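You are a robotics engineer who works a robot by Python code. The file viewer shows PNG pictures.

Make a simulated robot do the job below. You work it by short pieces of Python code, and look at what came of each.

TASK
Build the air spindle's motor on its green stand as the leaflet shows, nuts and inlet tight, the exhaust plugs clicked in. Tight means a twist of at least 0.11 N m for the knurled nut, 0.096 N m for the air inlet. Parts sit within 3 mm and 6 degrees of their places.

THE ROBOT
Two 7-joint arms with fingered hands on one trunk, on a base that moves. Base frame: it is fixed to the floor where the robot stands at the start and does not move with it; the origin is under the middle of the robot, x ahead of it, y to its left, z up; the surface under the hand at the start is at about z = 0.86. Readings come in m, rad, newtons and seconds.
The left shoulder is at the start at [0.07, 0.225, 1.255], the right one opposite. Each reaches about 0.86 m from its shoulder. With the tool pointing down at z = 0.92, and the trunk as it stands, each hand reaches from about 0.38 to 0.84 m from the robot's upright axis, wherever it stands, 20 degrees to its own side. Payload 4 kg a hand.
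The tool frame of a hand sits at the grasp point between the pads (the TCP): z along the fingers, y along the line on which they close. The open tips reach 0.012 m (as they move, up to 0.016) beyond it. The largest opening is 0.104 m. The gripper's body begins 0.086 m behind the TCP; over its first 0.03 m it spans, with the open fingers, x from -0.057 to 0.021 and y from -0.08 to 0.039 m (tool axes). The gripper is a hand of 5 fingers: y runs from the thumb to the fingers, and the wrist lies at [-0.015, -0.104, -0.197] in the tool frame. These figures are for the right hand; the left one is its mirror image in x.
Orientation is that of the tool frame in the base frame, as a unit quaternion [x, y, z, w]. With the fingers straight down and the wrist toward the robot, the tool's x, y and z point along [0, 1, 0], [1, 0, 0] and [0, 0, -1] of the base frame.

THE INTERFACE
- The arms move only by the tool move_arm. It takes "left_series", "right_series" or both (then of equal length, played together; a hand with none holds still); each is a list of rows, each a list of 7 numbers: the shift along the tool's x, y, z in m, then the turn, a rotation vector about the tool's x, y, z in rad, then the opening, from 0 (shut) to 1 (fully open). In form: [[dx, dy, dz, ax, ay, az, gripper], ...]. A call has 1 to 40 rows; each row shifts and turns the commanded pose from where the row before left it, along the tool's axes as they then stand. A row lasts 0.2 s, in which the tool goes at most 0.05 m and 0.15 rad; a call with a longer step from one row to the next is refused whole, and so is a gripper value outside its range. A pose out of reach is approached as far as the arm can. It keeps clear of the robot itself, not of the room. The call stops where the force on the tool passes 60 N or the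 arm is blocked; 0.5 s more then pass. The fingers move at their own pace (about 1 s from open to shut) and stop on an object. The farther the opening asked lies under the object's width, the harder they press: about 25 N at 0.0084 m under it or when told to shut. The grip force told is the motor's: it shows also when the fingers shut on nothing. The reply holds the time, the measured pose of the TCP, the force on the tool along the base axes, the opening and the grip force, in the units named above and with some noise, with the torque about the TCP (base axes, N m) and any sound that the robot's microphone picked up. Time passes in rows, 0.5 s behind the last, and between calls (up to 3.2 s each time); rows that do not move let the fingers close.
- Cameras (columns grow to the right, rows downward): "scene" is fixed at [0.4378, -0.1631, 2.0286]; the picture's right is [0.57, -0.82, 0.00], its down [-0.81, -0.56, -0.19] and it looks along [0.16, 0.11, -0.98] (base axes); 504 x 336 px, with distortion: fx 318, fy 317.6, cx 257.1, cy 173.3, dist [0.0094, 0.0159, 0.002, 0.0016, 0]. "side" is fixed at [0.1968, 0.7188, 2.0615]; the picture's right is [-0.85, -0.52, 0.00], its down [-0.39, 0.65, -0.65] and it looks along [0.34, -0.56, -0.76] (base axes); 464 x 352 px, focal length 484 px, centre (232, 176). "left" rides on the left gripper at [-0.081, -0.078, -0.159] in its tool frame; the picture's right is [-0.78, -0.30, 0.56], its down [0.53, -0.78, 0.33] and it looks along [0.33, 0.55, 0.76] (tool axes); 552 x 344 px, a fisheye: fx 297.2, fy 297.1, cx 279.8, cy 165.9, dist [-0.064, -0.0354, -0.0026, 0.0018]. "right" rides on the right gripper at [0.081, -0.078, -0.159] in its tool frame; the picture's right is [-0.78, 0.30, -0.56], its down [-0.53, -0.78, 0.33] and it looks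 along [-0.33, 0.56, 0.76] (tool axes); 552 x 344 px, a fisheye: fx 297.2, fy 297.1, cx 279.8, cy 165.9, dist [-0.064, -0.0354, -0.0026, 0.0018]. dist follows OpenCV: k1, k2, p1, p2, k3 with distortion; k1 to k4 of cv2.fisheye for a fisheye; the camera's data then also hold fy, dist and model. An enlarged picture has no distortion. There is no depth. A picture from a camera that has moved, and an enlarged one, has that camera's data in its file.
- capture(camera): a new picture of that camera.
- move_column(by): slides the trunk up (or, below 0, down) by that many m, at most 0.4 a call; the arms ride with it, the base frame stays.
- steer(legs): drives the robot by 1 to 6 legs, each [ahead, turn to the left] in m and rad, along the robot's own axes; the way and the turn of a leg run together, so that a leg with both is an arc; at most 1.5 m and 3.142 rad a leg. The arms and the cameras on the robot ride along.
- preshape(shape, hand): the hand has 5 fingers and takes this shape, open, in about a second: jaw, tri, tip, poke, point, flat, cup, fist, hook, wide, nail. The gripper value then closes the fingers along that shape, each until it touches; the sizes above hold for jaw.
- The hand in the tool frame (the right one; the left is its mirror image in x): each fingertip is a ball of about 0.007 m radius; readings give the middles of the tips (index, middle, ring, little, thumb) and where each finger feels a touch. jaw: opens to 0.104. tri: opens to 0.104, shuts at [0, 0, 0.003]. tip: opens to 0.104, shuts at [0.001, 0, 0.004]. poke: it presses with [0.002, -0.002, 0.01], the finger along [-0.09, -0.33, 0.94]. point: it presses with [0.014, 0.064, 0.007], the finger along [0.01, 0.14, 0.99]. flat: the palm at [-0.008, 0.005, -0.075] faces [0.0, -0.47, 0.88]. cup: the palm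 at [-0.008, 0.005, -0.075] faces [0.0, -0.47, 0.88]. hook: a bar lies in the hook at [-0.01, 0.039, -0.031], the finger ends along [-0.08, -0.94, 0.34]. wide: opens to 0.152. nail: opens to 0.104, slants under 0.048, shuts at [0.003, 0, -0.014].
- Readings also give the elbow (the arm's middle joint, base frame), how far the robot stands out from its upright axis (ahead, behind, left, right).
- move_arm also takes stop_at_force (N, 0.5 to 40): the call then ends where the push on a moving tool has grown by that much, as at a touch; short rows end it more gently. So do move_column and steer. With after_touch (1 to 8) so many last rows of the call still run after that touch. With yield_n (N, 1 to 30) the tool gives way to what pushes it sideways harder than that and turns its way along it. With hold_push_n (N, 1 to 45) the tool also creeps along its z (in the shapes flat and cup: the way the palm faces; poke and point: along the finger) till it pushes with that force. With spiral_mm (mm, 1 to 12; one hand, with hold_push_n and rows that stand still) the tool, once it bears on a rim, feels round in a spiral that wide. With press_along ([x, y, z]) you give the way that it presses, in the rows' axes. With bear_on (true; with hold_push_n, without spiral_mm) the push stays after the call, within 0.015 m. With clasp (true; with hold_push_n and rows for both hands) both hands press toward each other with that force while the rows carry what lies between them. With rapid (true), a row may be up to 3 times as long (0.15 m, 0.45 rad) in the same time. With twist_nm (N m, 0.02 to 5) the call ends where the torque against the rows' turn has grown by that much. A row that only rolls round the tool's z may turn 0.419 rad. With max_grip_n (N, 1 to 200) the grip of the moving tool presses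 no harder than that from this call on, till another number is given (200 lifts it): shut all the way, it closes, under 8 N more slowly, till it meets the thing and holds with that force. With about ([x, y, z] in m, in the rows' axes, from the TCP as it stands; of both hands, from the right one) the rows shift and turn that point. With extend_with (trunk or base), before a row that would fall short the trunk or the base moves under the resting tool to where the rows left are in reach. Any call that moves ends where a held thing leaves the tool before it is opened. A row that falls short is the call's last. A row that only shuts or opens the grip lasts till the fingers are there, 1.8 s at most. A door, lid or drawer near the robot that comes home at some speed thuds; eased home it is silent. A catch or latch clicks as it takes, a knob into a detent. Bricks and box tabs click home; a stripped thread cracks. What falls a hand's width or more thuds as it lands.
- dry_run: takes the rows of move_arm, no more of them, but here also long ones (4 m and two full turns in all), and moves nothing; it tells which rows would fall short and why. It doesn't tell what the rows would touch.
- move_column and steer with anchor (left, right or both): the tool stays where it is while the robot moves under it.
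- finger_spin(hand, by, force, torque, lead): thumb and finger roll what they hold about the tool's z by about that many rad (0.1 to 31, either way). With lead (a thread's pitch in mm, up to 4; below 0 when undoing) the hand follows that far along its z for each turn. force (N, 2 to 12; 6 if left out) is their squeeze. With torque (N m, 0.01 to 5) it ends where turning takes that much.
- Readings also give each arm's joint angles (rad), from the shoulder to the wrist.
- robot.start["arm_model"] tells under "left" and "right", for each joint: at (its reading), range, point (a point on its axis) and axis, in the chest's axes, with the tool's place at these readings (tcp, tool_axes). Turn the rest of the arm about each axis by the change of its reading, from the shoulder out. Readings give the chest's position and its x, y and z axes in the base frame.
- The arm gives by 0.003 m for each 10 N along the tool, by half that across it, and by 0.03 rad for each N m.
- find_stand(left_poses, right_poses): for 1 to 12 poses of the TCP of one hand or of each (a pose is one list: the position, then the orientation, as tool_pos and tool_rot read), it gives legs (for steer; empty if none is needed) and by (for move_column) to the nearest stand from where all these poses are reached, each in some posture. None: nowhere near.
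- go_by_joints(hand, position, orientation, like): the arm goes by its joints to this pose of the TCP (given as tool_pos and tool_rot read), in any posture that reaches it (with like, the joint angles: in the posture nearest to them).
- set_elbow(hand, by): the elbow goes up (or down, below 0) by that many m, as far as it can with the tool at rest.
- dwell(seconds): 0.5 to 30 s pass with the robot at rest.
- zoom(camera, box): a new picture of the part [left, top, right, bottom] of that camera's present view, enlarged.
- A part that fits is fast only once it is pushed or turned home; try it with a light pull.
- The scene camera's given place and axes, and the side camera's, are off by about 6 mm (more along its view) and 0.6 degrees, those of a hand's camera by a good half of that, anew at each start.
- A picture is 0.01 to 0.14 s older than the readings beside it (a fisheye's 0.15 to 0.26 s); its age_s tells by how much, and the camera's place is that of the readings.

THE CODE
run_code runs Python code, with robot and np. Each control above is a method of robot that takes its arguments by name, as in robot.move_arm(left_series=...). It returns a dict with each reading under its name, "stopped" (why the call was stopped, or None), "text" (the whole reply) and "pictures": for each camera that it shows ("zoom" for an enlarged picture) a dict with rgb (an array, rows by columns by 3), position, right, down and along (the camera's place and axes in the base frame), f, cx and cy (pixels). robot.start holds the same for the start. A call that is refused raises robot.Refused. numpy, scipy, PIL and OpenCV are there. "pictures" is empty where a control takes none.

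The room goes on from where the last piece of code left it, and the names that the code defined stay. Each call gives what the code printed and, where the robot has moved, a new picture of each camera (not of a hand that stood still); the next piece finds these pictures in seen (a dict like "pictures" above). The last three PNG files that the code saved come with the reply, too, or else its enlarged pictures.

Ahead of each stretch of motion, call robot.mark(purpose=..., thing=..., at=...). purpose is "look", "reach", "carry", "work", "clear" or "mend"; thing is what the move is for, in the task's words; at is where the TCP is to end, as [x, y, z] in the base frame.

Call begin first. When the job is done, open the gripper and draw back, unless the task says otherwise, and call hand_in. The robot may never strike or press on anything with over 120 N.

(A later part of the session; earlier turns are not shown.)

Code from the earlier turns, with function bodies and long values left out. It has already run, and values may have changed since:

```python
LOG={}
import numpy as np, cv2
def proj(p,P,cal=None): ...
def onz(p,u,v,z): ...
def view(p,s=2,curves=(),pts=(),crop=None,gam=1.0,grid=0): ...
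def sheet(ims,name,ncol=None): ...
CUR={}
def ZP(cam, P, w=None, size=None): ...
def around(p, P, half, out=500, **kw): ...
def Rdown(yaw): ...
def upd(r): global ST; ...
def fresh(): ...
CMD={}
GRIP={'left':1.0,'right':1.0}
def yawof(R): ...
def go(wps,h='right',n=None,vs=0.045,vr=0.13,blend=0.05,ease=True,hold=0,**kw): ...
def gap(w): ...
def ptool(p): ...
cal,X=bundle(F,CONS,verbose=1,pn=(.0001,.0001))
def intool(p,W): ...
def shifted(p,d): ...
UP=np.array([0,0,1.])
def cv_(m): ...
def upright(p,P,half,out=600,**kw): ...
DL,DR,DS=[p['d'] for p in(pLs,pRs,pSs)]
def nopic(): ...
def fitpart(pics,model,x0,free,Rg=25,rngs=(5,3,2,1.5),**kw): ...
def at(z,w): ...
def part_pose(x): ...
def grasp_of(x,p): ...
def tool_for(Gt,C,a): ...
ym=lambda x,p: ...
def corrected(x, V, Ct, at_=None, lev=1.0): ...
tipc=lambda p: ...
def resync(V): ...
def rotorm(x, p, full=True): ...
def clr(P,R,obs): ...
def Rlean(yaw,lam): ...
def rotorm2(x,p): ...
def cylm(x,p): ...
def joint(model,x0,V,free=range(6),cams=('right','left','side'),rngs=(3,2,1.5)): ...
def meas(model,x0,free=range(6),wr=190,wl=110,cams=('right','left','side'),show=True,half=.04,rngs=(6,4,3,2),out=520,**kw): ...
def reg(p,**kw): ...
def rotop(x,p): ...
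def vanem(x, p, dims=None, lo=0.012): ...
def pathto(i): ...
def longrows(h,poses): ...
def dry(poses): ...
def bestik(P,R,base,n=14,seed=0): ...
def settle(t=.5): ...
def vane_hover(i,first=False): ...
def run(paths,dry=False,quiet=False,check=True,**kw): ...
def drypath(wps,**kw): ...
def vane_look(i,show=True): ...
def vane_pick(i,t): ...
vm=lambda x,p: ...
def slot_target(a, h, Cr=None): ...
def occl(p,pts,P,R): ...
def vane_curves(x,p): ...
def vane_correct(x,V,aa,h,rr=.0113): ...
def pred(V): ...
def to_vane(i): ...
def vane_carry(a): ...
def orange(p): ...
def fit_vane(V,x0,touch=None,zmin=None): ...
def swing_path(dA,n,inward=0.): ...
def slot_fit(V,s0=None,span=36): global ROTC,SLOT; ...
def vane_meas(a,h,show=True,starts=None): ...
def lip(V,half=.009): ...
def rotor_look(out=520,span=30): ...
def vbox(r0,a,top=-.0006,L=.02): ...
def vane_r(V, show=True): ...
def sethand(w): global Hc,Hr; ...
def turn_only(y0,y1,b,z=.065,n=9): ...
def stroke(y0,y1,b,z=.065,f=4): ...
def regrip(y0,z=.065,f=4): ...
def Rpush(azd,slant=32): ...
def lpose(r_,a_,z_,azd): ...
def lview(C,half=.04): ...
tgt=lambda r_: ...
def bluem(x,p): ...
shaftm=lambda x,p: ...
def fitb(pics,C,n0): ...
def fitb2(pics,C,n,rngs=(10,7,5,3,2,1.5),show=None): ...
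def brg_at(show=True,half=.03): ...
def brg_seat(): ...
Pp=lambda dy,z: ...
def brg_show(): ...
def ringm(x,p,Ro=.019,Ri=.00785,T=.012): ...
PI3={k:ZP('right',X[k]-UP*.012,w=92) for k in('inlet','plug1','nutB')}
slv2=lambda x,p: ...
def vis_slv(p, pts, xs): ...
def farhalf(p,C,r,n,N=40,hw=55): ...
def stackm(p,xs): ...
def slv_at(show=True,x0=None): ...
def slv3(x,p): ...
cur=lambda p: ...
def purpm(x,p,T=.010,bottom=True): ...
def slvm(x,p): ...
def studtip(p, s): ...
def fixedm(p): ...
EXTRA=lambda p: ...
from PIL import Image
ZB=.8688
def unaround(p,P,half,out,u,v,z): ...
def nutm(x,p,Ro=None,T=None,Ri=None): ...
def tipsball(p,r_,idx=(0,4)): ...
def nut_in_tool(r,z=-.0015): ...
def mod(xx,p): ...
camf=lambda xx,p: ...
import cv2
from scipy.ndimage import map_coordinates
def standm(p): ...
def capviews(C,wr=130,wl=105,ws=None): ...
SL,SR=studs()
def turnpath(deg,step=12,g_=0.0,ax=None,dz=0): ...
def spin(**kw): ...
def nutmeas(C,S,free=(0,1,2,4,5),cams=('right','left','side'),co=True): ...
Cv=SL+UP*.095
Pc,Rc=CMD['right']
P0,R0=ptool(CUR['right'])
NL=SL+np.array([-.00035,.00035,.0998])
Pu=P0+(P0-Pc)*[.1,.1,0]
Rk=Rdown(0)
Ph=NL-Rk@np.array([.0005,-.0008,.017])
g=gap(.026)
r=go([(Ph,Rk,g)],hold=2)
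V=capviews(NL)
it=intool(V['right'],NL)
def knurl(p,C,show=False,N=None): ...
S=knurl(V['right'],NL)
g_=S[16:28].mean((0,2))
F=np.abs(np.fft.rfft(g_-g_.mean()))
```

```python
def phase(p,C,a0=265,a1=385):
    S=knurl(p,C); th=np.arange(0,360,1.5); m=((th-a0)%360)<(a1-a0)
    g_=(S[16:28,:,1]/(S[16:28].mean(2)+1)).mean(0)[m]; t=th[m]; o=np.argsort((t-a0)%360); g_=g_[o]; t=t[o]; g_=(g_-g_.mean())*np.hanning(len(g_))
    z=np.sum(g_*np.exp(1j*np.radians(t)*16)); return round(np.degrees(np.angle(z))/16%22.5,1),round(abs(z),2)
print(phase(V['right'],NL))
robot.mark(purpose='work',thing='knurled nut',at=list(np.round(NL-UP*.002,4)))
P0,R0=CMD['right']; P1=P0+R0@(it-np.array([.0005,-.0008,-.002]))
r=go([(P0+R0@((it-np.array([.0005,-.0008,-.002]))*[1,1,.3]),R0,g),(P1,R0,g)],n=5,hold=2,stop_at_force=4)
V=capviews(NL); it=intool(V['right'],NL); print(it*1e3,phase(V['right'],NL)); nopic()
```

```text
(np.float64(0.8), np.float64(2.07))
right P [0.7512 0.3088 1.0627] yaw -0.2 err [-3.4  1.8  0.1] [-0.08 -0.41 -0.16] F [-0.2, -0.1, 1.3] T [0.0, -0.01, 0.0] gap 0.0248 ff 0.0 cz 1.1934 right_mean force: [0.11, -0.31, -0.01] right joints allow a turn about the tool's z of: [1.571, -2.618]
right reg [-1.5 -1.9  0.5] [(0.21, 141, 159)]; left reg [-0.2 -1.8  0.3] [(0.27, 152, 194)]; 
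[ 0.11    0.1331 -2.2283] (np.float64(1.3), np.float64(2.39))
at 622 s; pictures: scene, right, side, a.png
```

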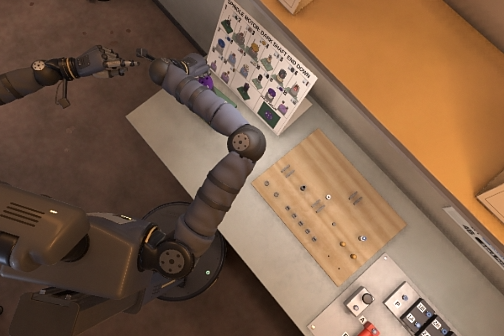

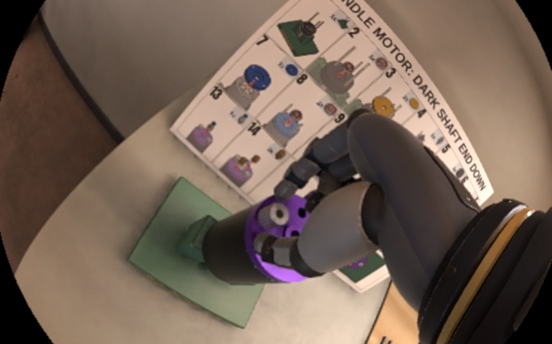

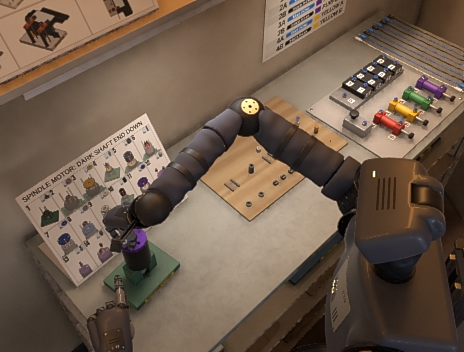

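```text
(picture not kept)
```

```python
r=spin(by=1.5,force=10,torque=0.13,lead=0.05)
V=capviews(NL); it=intool(V['right'],NL); print(it*1e3,phase(V['right'],NL),yawof(ptool(V['right'])[1]))
sheet([around(LOG['capright'],NL,.03,620,gam=.6,curves=cv_(nutm(np.r_[NL,0,0,0],V['right']))),upright(LOG['capleft'],NL,.03,620,gam=.6),around(LOG['capside'],NL,.03,620,gam=.6)],'a.png')
```

```text
dt 11.1 None
right_tool_pos: [0.7513, 0.309, 1.0628]
right_tool_rot: [0.708, 0.706, 0.002, 0.003]
right_force: [0.3, -1.5, 0.7]
right_mean force: [-0.03, -0.2, 0.22]
right_torque: [0.01, -0.02, 0.01]
right_finger_gap: 0.0176
right_finger_force: 0.2
right_fingertips: [[0.0072, 0.0146, 0.0041], [-0.0077, -0.003, -0.0507], [-0.0252, -0.0062, -0.0586], [-0.0368, -0.0064, -0.065], [-0.0068, -0.0163, 0.0029]]
fingers rolled: 1.553
strokes: 4
right reg [-1.5 -2.  -0. ] [(0.22, 144, 173)]; left reg [-0.4 -1.6  0.4] [(0.28, 154, 198)]; 
[ 0.0275  0.1075 -2.7069] (np.float64(0.8), np.float64(2.33)) -0.18476686392580585
at 633 s; pictures: scene, right, side, a.png
```

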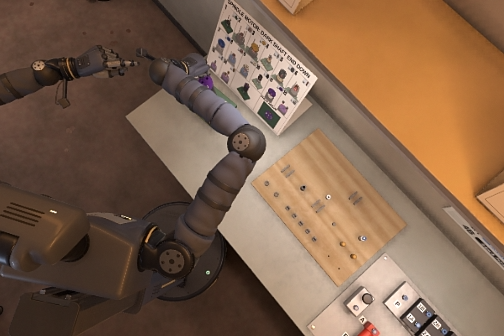

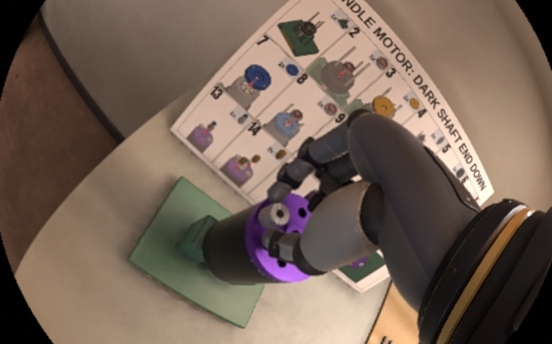

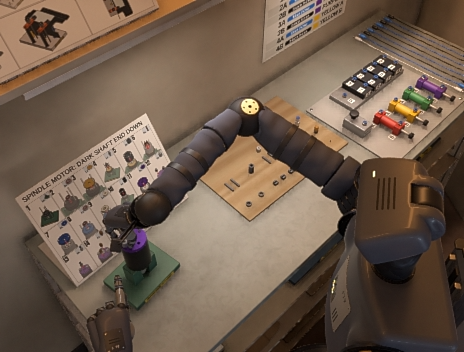

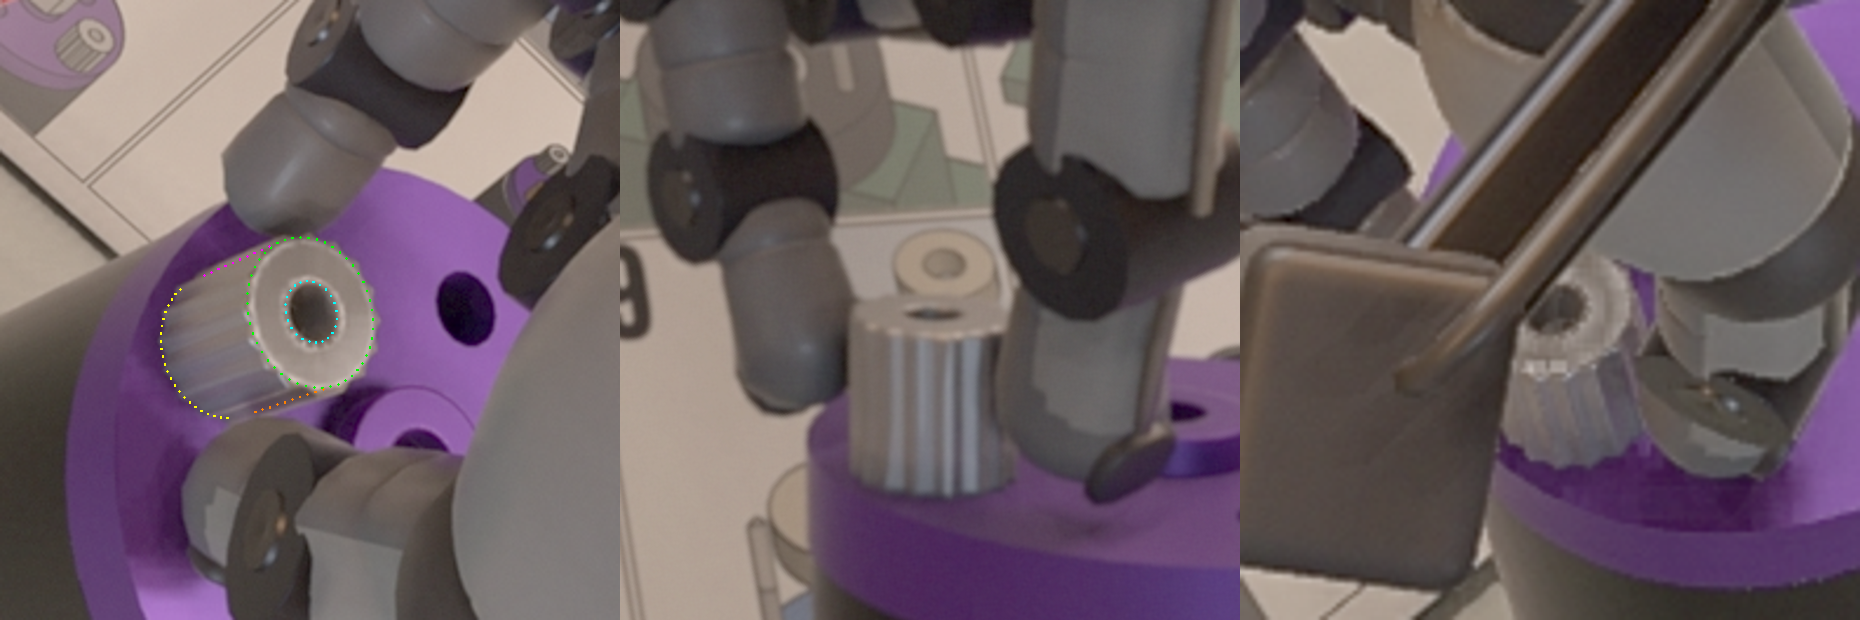

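```python
r=spin(by=6,force=10,torque=0.13,lead=0.05)
V=capviews(NL); it=intool(V['right'],NL); print(it*1e3,phase(V['right'],NL),yawof(ptool(V['right'])[1]))
sheet([around(LOG['capright'],NL,.03,620,gam=.6,curves=cv_(nutm(np.r_[NL,0,0,0],V['right']))),upright(LOG['capleft'],NL,.03,620,gam=.6),around(LOG['capside'],NL,.03,620,gam=.6)],'a.png')
```

```text
dt 24.5 None
right_tool_pos: [0.7511, 0.3092, 1.0625]
right_tool_rot: [0.709, 0.705, 0.002, 0.003]
right_force: [-0.3, 0.2, -0.3]
right_mean force: [0.37, 0.34, 0.02]
right_torque: [0.0, 0.0, 0.02]
right_finger_gap: 0.0164
right_finger_force: 0.1
right_fingertips: [[0.0068, 0.0147, 0.004], [-0.0094, -0.0032, -0.0524], [-0.0252, -0.0062, -0.0586], [-0.0358, -0.0081, -0.0644], [-0.0064, -0.0149, 0.0031]]
fingers rolled: 6.056
strokes: 11
right reg [-1.3  0.2 -1.4] [(0.23, 138, 164)]; left reg [-1.3  0.7 -0.2] [(0.27, 167, 203)]; 
[-0.2479  0.2191 -3.0003] (np.float64(21.8), np.float64(2.4)) -0.15923775127558246
at 658 s; pictures: scene, side, a.png
```

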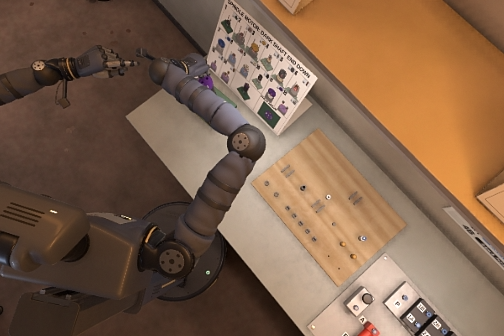

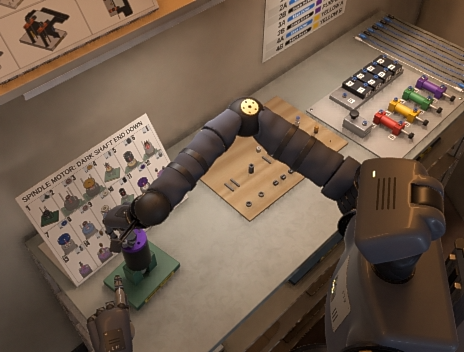

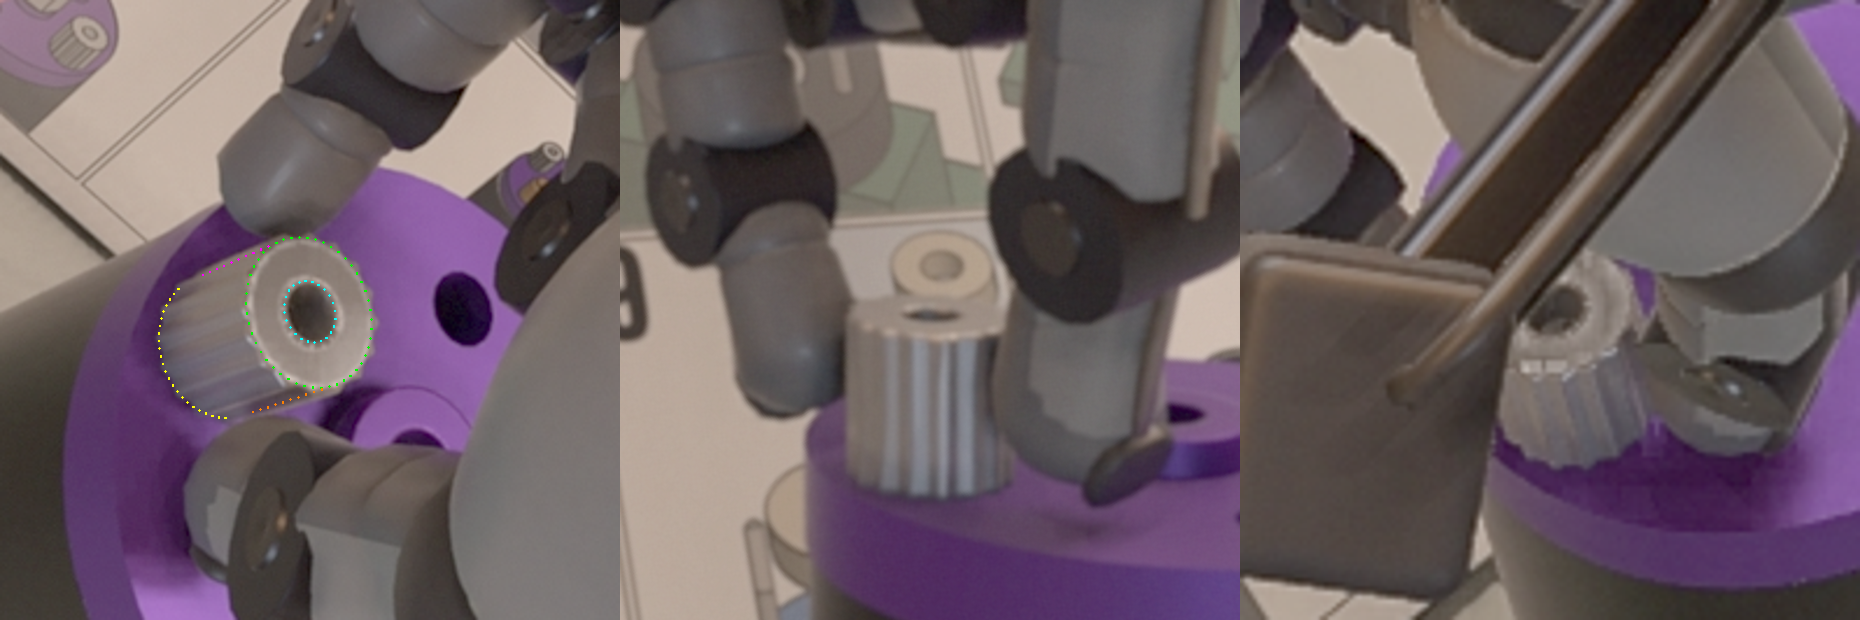

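```python
rr=[robot.capture(camera='side') for i in range(6)]
print(rr[0].keys()); print([a.get('right_torque') for a in rr],[a.get('time_s') for a in rr]); print(rr[0]['text'][:300]); nopic()
```

```text
dict_keys(['stopped', 'text', 'taken', 'pictures'])
[None, None, None, None, None, None] [None, None, None, None, None, None]
taken
at 658 s; pictures: a.png
```

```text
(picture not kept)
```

```python
def tq(n=4):
    T=[];F=[]
    for i in range(n):
        r=upd(robot.dwell(seconds=.5)); T.append(r['right_torque']); F.append(r['right_force'])
    T=np.array(T); print('Tz',T[:,2],'mean',T.mean(0).round(3),'F',np.mean(F,0).round(1),'tips',r['right_fingertips'][0],r['right_fingertips'][1],r['right_fingertips'][4],'ff',r['right_finger_force']); return T.mean(0)
fresh(); Pr,Rr=ptool(CUR['right']); CMD['right']=(Pr,Rr)
P1=Pr+Rr@np.array([-.0006,.0009,0])+UP*.0005
r=run({'right':[(P1,Rr,gap(.0165)),(P1,Rr,0.0),(P1,Rr,0.0)]},max_grip_n=25)
T0=tq(2)
pth=turnpath(-22,step=1.1,ax=P1+Rr@np.array([.0004,-.0007,0]))
r=run({'right':pth},twist_nm=0.13,check=False); print(r['right_fingertips'])
T1=tq(4)
V=capviews(NL); it=intool(V['right'],NL); print(it*1e3,phase(V['right'],NL),yawof(ptool(V['right'])[1]))
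sheet([around(LOG['capright'],NL,.03,620,gam=.6,curves=cv_(nutm(np.r_[NL,0,0,0],V['right']))),upright(LOG['capleft'],NL,.03,620,gam=.6)],'a.png')
```

```text
right P [0.7522 0.3086 1.0634] yaw -0.3 err [-1.1  0.8 -0.3] [ 0.06  0.08 -0.16] F [0.4, 0.3, -0.3] T [0.03, -0.03, 0.0] gap 0.0099 ff 25.3 cz 1.1934 right_mean force: [-0.39, -0.3, 0.2] right_touch: [[0.0, 0.007, 0.0026], -, -, -, [-0.001, -0.0074, 0.0023]] right joints allow a turn about the tool's z of: [1.571, -2.618]
Tz [-0.02  0.01] mean [-0.02  -0.015 -0.005] F [ 0.1 -0.2 -0.4] tips [0.0012, 0.0112, 0.0045] [-0.0085, -0.0016, -0.0581] [-0.0007, -0.0129, 0.0018] ff 24.9
right P [0.7515 0.3064 1.0636] yaw -21.9 err [-1.6 -1.2 -0.1] [-0.45  0.3   0.24] F [-3.6, -3.4, 0.6] T [-0.01, 0.0, 0.09] gap 0.0088 ff 25.0 cz 1.1946 right_touch: [[0.0016, 0.0062, 0.0029], -, -, -, [0.0003, -0.009, 0.0026]] right joints allow a turn about the tool's z of: [1.222, -2.967]
[[0.0011, 0.0102, 0.0031], [-0.0085, -0.0016, -0.0581], [-0.0261, -0.0041, -0.065], [-0.0362, -0.0062, -0.071], [-0.0017, -0.0125, 0.0021]]
Tz [0.07 0.1  0.11 0.12] mean [ 0.    -0.008  0.1  ] F [-4.1 -3.7 -0.4] tips [0.0011, 0.0102, 0.0031] [-0.0085, -0.0016, -0.0581] [-0.0003, -0.0131, 0.0017] ff 25.0
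right reg [-0.8  0.4 -0.6] [(0.22, 130, 149)]; left reg [-0.6  0.8  1.1] [(0.36, 192, 227)]; 
[ 2.9788 -2.0531 -2.4471] (np.float64(5.7), np.float64(0.09)) -21.953411921903403
at 667 s; pictures: scene, right, side, a.png
```

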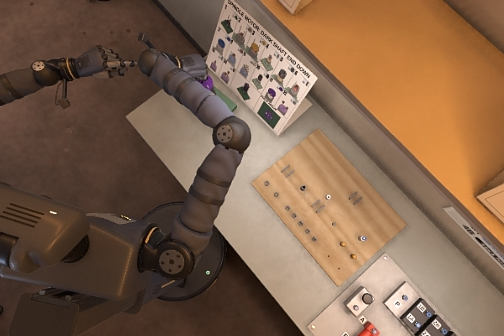

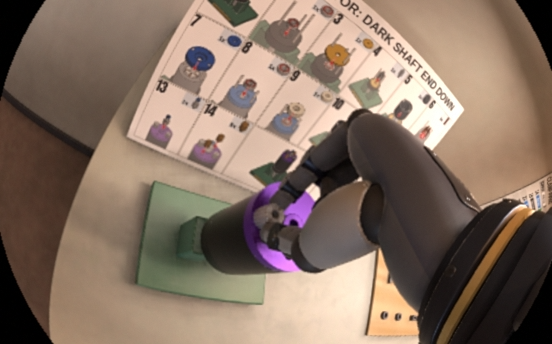

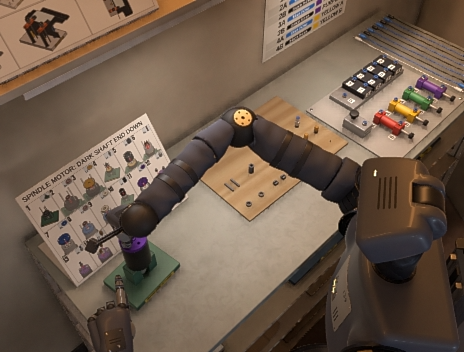

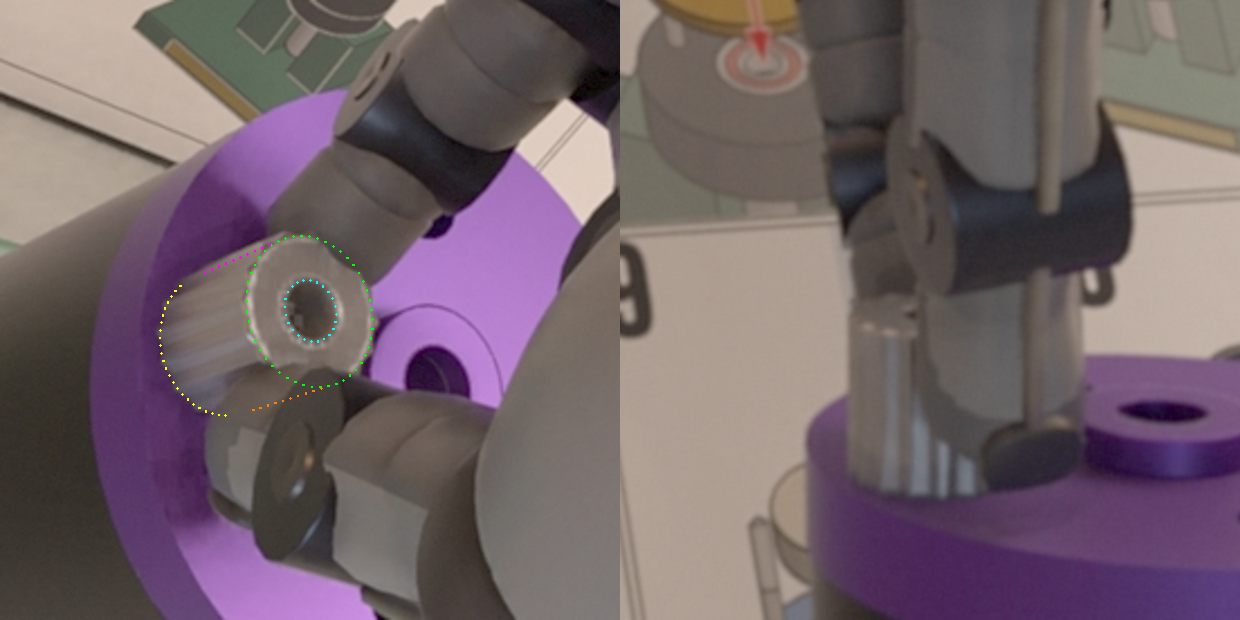

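```python
robot.mark(purpose='mend',thing='knurled nut',at=list(np.round(NL-UP*.002,4)))
P0,R0=CMD['right']; g=gap(.026)
r=run({'right':[(P0,R0,g)]*2},quiet=True)
Rk=Rdown(8); fresh(); Pr,Rr=ptool(CUR['right']); CMD['right']=(Pr,Rr)
Ph=NL-Rk@np.array([0,-.0015,.016])
r=go([(Pr+UP*.012,Rr,g),(Ph,Rk,g)],blend=.005)
upd(robot.preshape(shape='tri',hand='right')); GRIP['right']=1.0
r=run({'right':[(Ph,Rk,g)]*2}); print(r['right_fingertips'])
V=capviews(NL); it=intool(V['right'],NL); print(it*1e3,phase(V['right'],NL),yawof(ptool(V['right'])[1]))
sheet([around(LOG['capright'],NL,.04,620,gam=.6,curves=cv_(nutm(np.r_[NL,0,0,0],V['right']))),upright(LOG['capleft'],NL,.03,620,gam=.6)],'a.png')
```

```text
right P [0.7523 0.3099 1.0834] yaw 7.5 err [-0.5  1.3  2.7] [ 0.57 -0.04 -0.46] F [-0.1, -0.6, 0.1] T [-0.01, -0.03, -0.02] gap 0.0274 ff 0.1 cz 1.1935 right joints allow a turn about the tool's z of: [1.745, -2.443]
right P [0.7523 0.3101 1.0836] yaw 7.4 err [-0.5  1.5  2.9] [ 0.73 -0.03 -0.62] F [0.1, 0.4, 0.2] T [0.0, -0.01, -0.02] gap 0.0257 ff 0.0 cz 1.1935 right_mean force: [-0.09, 0.05, 0.2] right joints allow a turn about the tool's z of: [1.745, -2.443]
[[0.0085, 0.0191, 0.004], [-0.0089, 0.0194, 0.0027], [-0.0255, -0.0069, -0.056], [-0.0356, -0.0083, -0.0622], [0.0006, -0.0192, 0.0029]]
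right reg [-0.9 -0.3 -0.9] [(0.24, 160, 182)]; left reg [-0.2  0.1  0.2] [(0.29, 211, 240)]; 
[-1.736  -0.6957 16.7809] (np.float64(21.3), np.float64(1.95)) 7.432515674453284
at 674 s; pictures: scene, right, side, a.png
```

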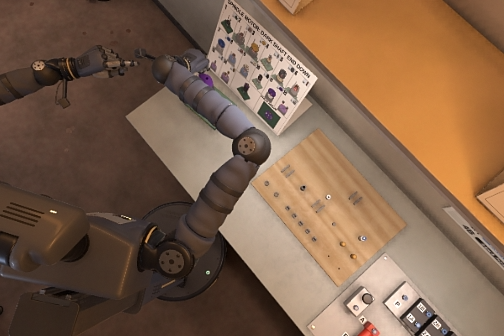

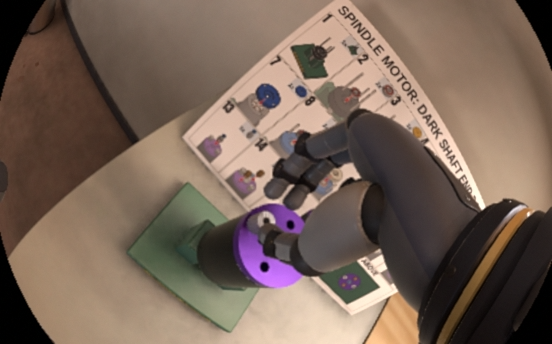

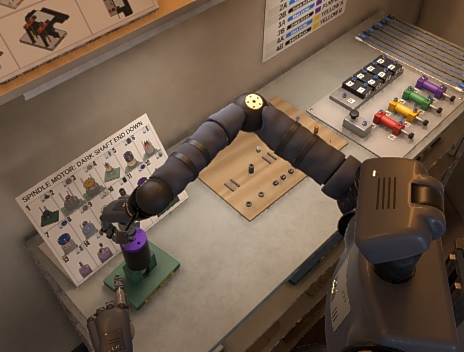

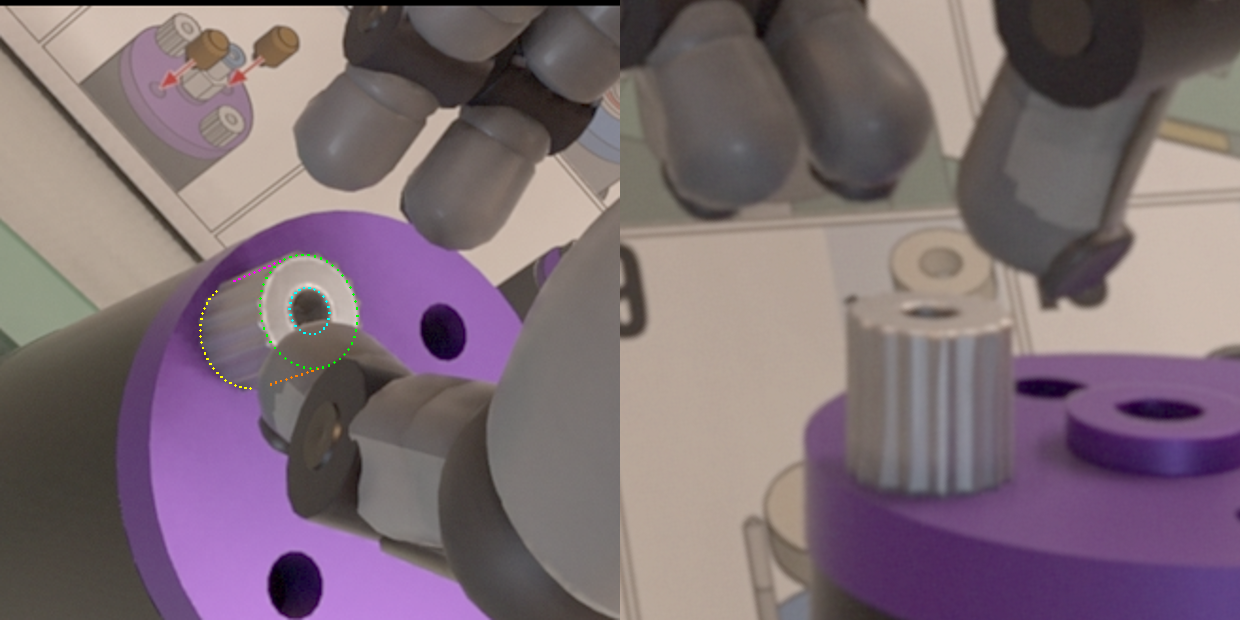

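```python
robot.mark(purpose='work',thing='knurled nut',at=list(np.round(NL-UP*.002,4)))
P0,R0=CMD['right']; d=it-np.array([-.0001,-.0018,-.0023]); P1=P0+R0@d
r=go([(P0+R0@(d*[1,1,.3]),R0,g),(P1,R0,g)],n=5,hold=1,stop_at_force=4)
V=capviews(NL); it=intool(V['right'],NL); print(it*1e3)
if not r['stopped'] and np.linalg.norm(it[:2]-[-.0001,-.0018])<.0015:
    r=run({'right':[(P1,R0,0.0)]*3},max_grip_n=200); print(r['right_fingertips'])
    V=capviews(NL); it=intool(V['right'],NL); print(it*1e3)
sheet([around(LOG['capright'],NL,.03,620,gam=.6,curves=cv_(nutm(np.r_[NL,0,0,0],V['right']))),upright(LOG['capleft'],NL,.03,620,gam=.6)],'a.png')
```

```text
right P [0.7531 0.3082 1.0646] yaw 7.4 err [-1.1  1.1  2.9] [ 0.73 -0.03 -0.62] F [0.4, 0.8, 1.2] T [0.02, -0.01, 0.0] gap 0.025 ff 0.0 cz 1.1935 right joints allow a turn about the tool's z of: [1.745, -2.443]
right reg [-0.6  0.6 -1.1] [(0.23, 144, 167)]; left reg [ 0.3  0.  -0.2] [(0.26, 168, 196)]; 
[ 0.3524 -0.9577 -1.9819]
right P [0.7523 0.3091 1.0637] yaw 7.5 err [-1.9  2.   2. ] [ 0.57 -0.04 -0.46] F [-0.3, 0.3, -1.1] T [-0.01, -0.06, -0.04] gap 0.0065 ff 17.5 cz 1.1935 right_mean force: [-0.27, 0.2, 0.24] right_touch: [[0.0045, 0.0046, 0.0037], [-0.0056, 0.0048, 0.0049], -, -, [0.0002, -0.0075, 0.0019]] right joints allow a turn about the tool's z of: [1.745, -2.443]
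[[0.0082, 0.0074, 0.0037], [-0.0103, 0.0087, 0.0032], [-0.0246, -0.0067, -0.0599], [-0.0362, -0.0067, -0.0672], [-0.0003, -0.0128, 0.0015]]
right reg [-0.9 -0.  -0.7] [(0.28, 127, 156)]; left reg [0.1 0.1 0.2] [(0.28, 183, 208)]; 
[-0.6517 -0.7613 -2.4186]
at 677 s; pictures: scene, right, side, a.png
```

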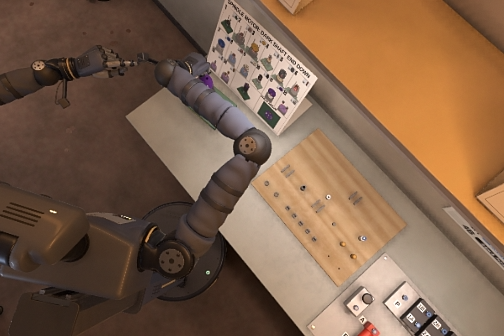

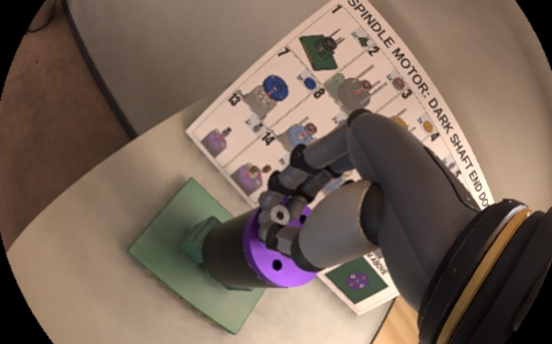

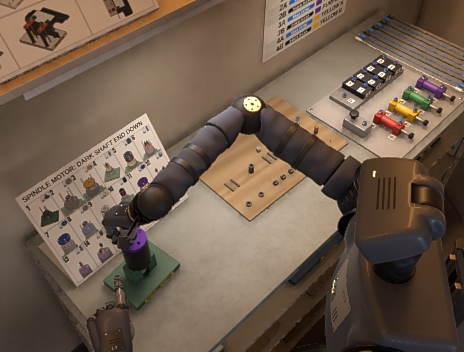

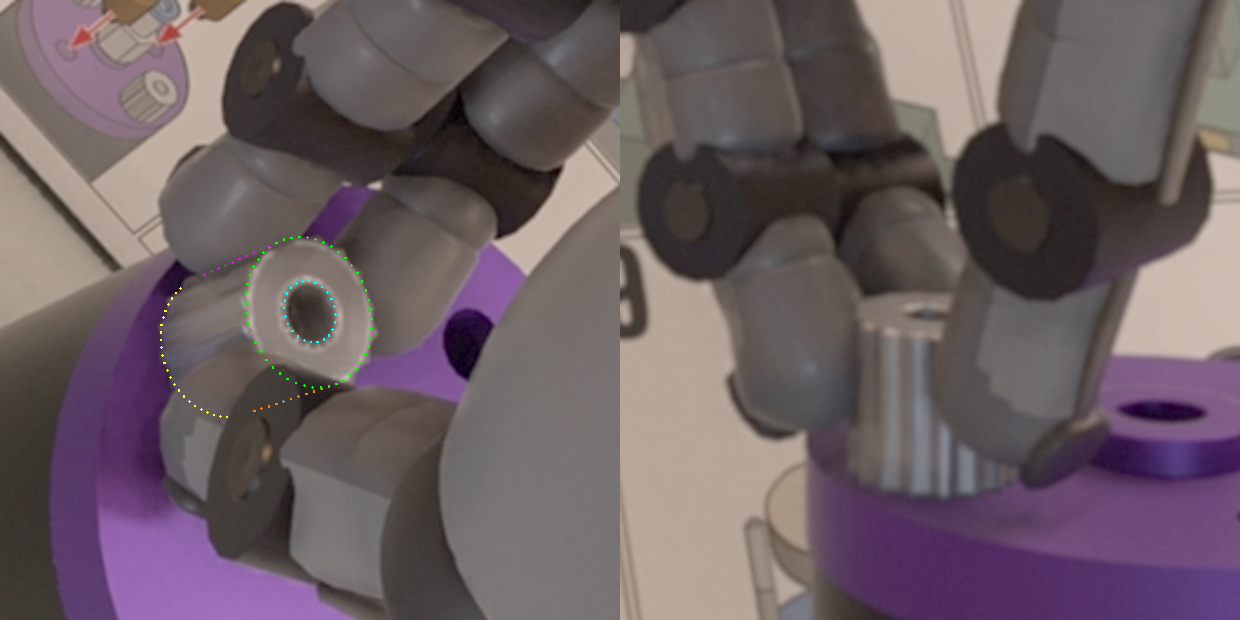

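```python
P0,R0=CMD['right']
pth=turnpath(-20,step=1.25,ax=P0+R0@np.array([it[0],it[1],0]))
r=run({'right':pth},twist_nm=0.15,check=False); print(r['right_fingertips'])
T1=tq(4)
V=capviews(NL); it=intool(V['right'],NL); print(it*1e3,phase(V['right'],NL),yawof(ptool(V['right'])[1]))
sheet([around(LOG['capright'],NL,.03,620,gam=.6,curves=cv_(nutm(np.r_[NL,0,0,0],V['right']))),upright(LOG['capleft'],NL,.03,620,gam=.6)],'a.png')
```

```text
right P [0.7443 0.3099 1.0667] yaw -12.2 err [-10.1   3.1   5. ] [ 0.39 -0.12 -0.18] F [-17.1, -3.1, 1.3] T [-0.08, 0.01, 0.02] gap 0.0 ff 25.3 cz 1.1953 right_touch: [[0.0042, -0.0022, 0.001], -, -, -, -] right joints allow a turn about the tool's z of: [1.396, -2.793]
[[0.006, -0.0071, 0.0004], [-0.0108, -0.0052, -0.001], [-0.0255, -0.0048, -0.0669], [-0.0364, -0.005, -0.071], [-0.0023, -0.0046, 0.0009]]
Tz [-0.01 -0.01 -0.02 -0.02] mean [-0.042  0.005 -0.015] F [-16.4  -3.2   1.5] tips [0.0065, -0.0081, -0.0003] [-0.0094, -0.0053, 0.0005] [-0.0007, -0.0046, 0.0019] ff 25.1
right reg [-1.4 -0.5 -0.9] [(0.27, 132, 143)]; left reg [-2.1 -0.8 -0.2] [(0.35, 181, 216)]; 
[1.5014 6.4841 0.4402] (np.float64(6.4), np.float64(0.1)) -12.065087296568542
at 683 s; pictures: scene, right, left, side, a.png
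```

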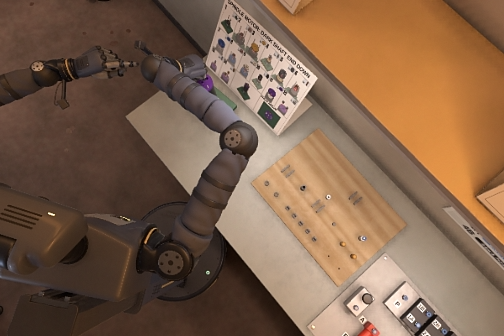

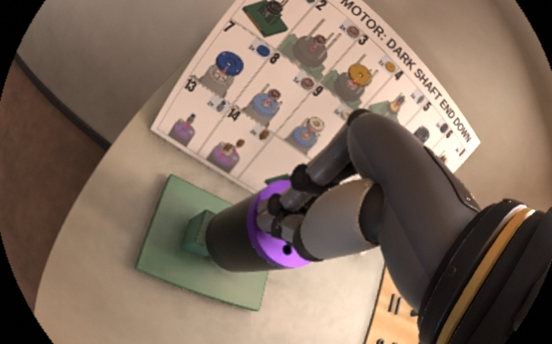

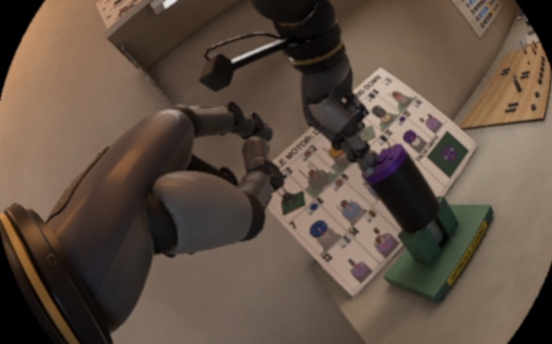

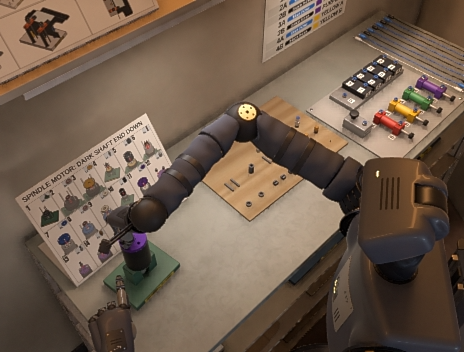

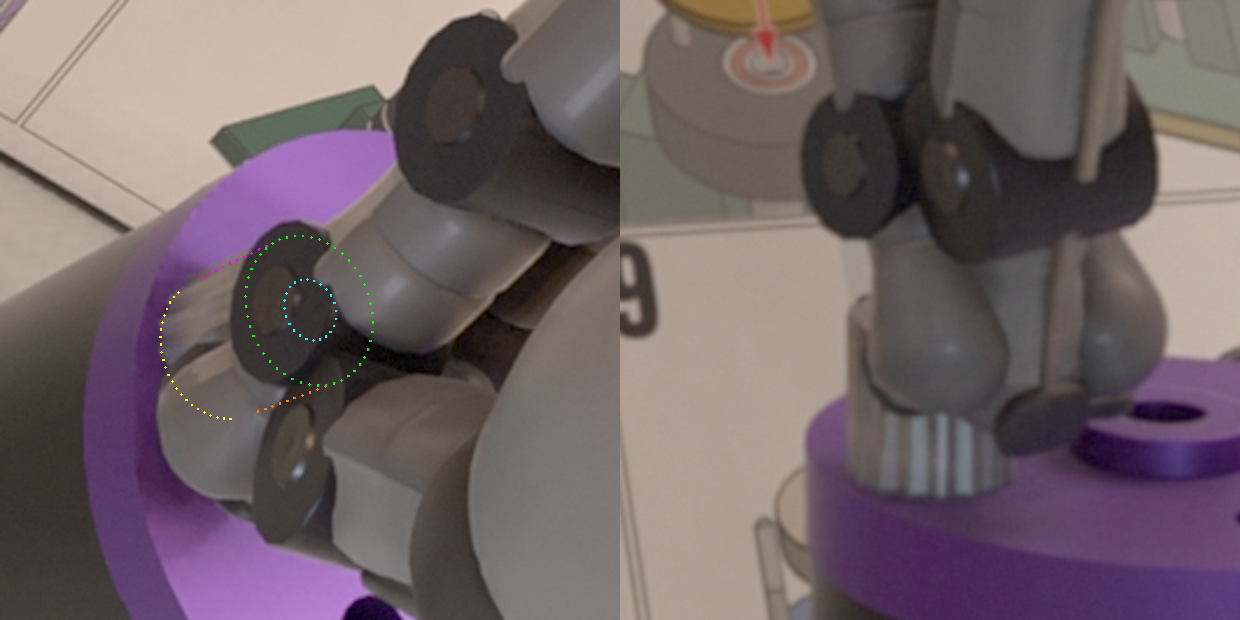

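```python
robot.mark(purpose='mend',thing='knurled nut',at=list(np.round(NL+UP*.03,4)))
Pc,Rc=CMD['right']; dlt=np.array([-.0082,.0011,.003])*1.1   # measured give since the grip closed
Pu=Pc+dlt
r=run({'right':[(Pc+dlt*.35,Rc,0.0),(Pc+dlt*.7,Rc,0.0),(Pu,Rc,0.0),(Pu+UP*.004,Rc,0.0),(Pu+UP*.009,Rc,0.0),(Pu+UP*.015,Rc,0.0),(Pu+UP*.022,Rc,0.0)]},check=False); print(r['right_fingertips'],r['stopped'])
V=capviews(NL); it=intool(V['right'],NL); print(it*1e3,phase(V['right'],NL))
sheet([around(LOG['capright'],NL,.03,620,gam=.6,curves=cv_(nutm(np.r_[NL,0,0,0],V['right']))),upright(LOG['capleft'],NL,.03,620,gam=.6)],'a.png')
```

```text
right P [0.7431 0.3106 1.0723] yaw -12.3 err [0. 0. 0.] [0. 0. 0.] F [-0.6, 0.0, 0.1] T [0.01, 0.01, 0.0] gap 0.0 ff 25.1 cz 1.1955 right joints allow a turn about the tool's z of: [1.396, -2.967] stopped in row 6 (right hand): the held thing left the tool; the commanded pose is now the measured one
[[0.0069, -0.004, 0.0006], [-0.0082, -0.0009, 0.0009], [-0.0244, -0.0049, -0.0631], [-0.0357, -0.0061, -0.0687], [0.0, -0.0018, 0.0017]] stopped in row 6 (right hand): the held thing left the tool; the commanded pose is now the measured one
right reg [-0.6 -1.2 -0.8] [(0.23, 132, 137)]; left reg [-1.6  0.4  2. ] [(0.35, 209, 247)]; 
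[0.1147 7.1798 6.6675] (np.float64(7.4), np.float64(0.57))
at 684 s; pictures: scene, right, left, side, a.png
```

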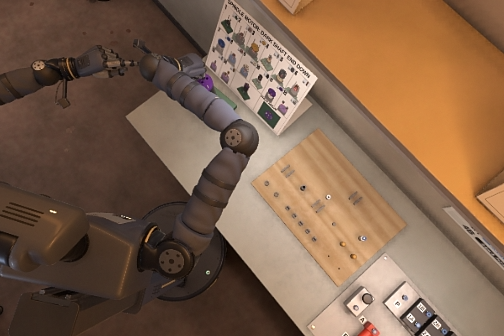

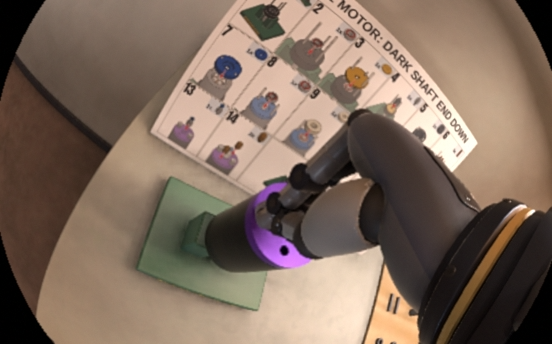

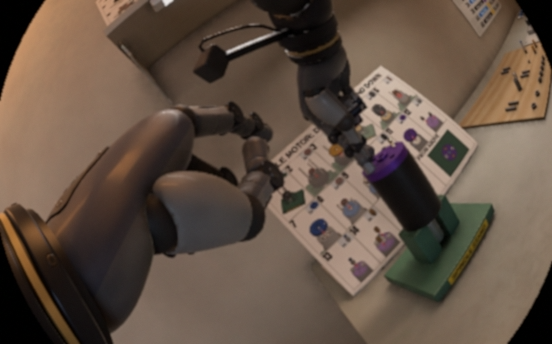

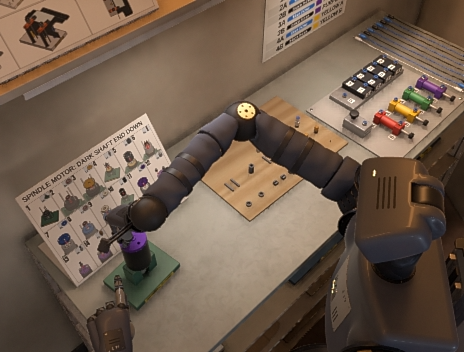

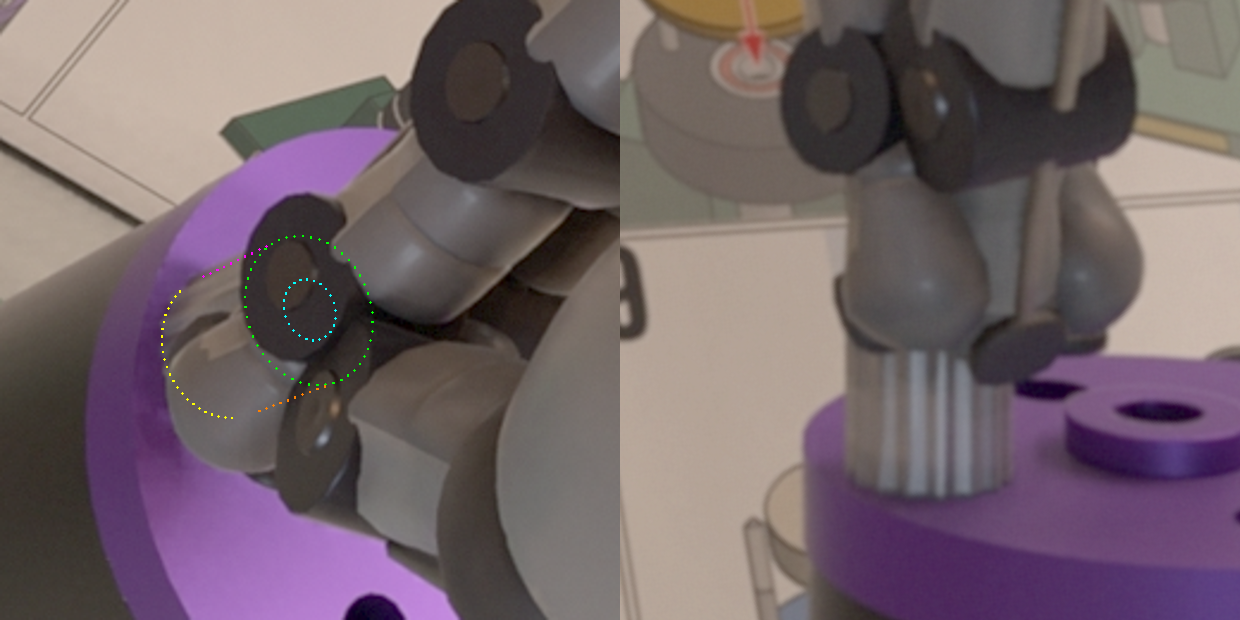

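```python
pB=PI3['nutB']
for uv in[(120,260),(178,400)]: print(np.round((onz(pB,*uv,ZB+.005)-X['nutB'])*1e3,1))
robot.mark(purpose='clear',thing='knurled nut',at=[0.743,0.31,1.10])
fresh(); P0,R0=ptool(CUR['right']); CMD['right']=(P0,R0)
r=go([(P0+UP*.03,R0,0.0)],vs=.015)
upd(robot.preshape(shape='tip',hand='right')); GRIP['right']=1.0
Rk=Rdown(45); Ph=X['nutB']-Rk@np.array([.0007,-.0005,.026]); g=gap(.027)
robot.mark(purpose='reach',thing='knurled nut',at=list(np.round(Ph-UP*.027,4)))
r=go([(np.array([.73,.15,1.11]),Rdown(5),.7),(np.array([.705,-.25,1.0]),Rk,g),(Ph+UP*.02,Rk,g),(Ph,Rk,g)],hold=3,blend=.04)
def nut_on_board(k,r,side=True):
    fresh(); pn=ZP('right',X[k],w=92); pns=shifted(ZP('side',X[k]),DS)
    x1,q=fitpart([pn],nutm,np.r_[X[k],0,0,0],(0,1)); it=intool(pn,x1[:3]); print(x1[:3],q,'in tool',it*1e3)
    sheet([view(pn,1.2,curves=cv_(nutm(x1,pn)+tipsball(pn,r)),gam=.7),around(pns,X[k],.05,660,curves=cv_(nutm(x1,pns)),gam=.7)],'a.png'); return it
it=nut_on_board('nutB',r)
```

```text
[-25.1  18.7 -10.9]
[-31.9  -6.6 -10.9]
right P [0.7432 0.3085 1.102 ] yaw -12.3 err [-1.7 -2.4 -0.2] [ 0.12 -0.03 -0.07] F [-0.5, 0.3, 0.0] T [-0.04, -0.01, -0.02] gap 0.0 ff 24.7 cz 1.1955 right joints allow a turn about the tool's z of: [1.396, -2.967]
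right P [ 0.7031 -0.2922  0.9081] yaw 44.7 err [-3.3 -1.1 -2.6] [ 0.06 -0.15 -0.28] F [0.1, 0.2, 0.3] T [-0.01, 0.0, -0.03] gap 0.0249 ff 0.1 cz 1.1948 right_mean force: [-0.01, 0.19, -0.42] right joints allow a turn about the tool's z of: [3.665, -2.094]
[ 0.7068 -0.291   0.8847] [(0.44, 73, 90)] in tool [-0.7002  3.4429 23.9011]
at 691 s; pictures: scene, right, side, a.png
```

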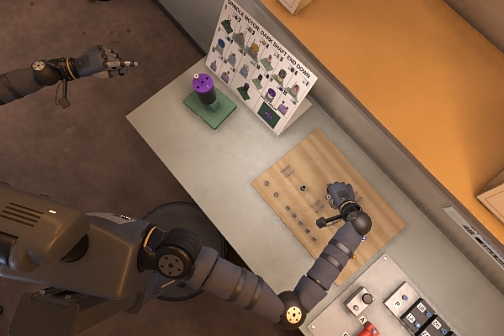

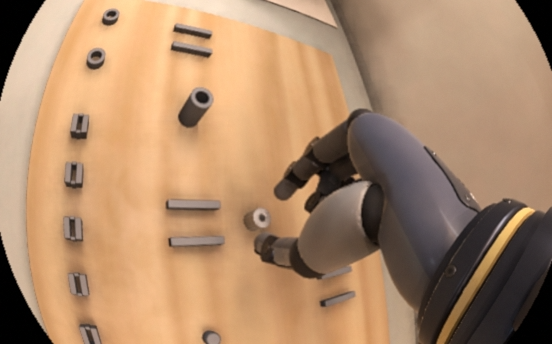

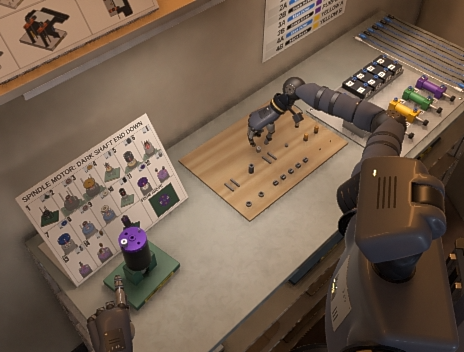

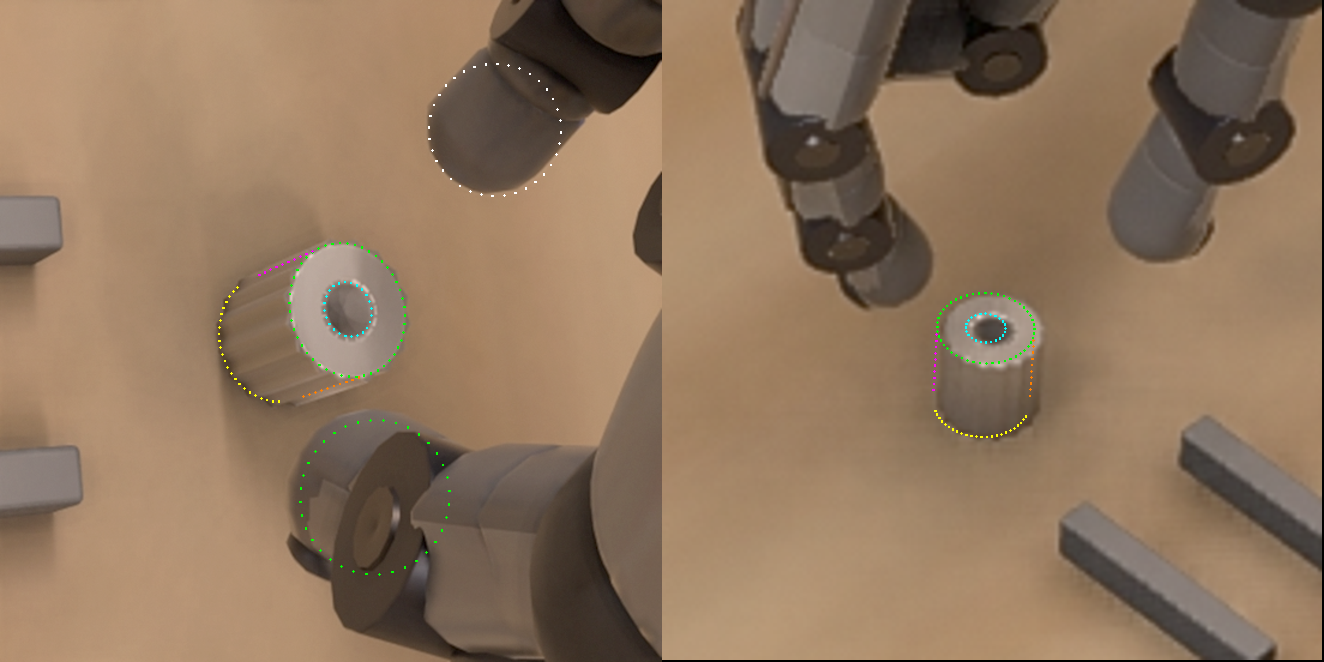

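```python
P0,R0=CMD['right']; want=np.array([.0007,-.0006,-.002]); d=it-want
r=go([(P0+R0@(d*[1,1,.35]),R0,g),(P0+R0@d,R0,g)],n=6,hold=2,stop_at_force=3)
it=nut_on_board('nutB',r)
```

```text
right P [ 0.7099 -0.2903  0.8821] yaw 44.7 err [-0.3 -1.  -2.7] [ 0.06 -0.15 -0.28] F [-0.5, -0.1, 0.1] T [-0.01, -0.04, 0.0] gap 0.0249 ff 0.2 cz 1.1948 right_mean force: [0.12, -0.11, 0.21] right joints allow a turn about the tool's z of: [3.665, -1.92]
[ 0.7063 -0.2906  0.8847] [(0.37, 64, 86)] in tool [ 2.38   -2.1632 -2.0613]
at 693 s; pictures: scene, right, side, a.png
```

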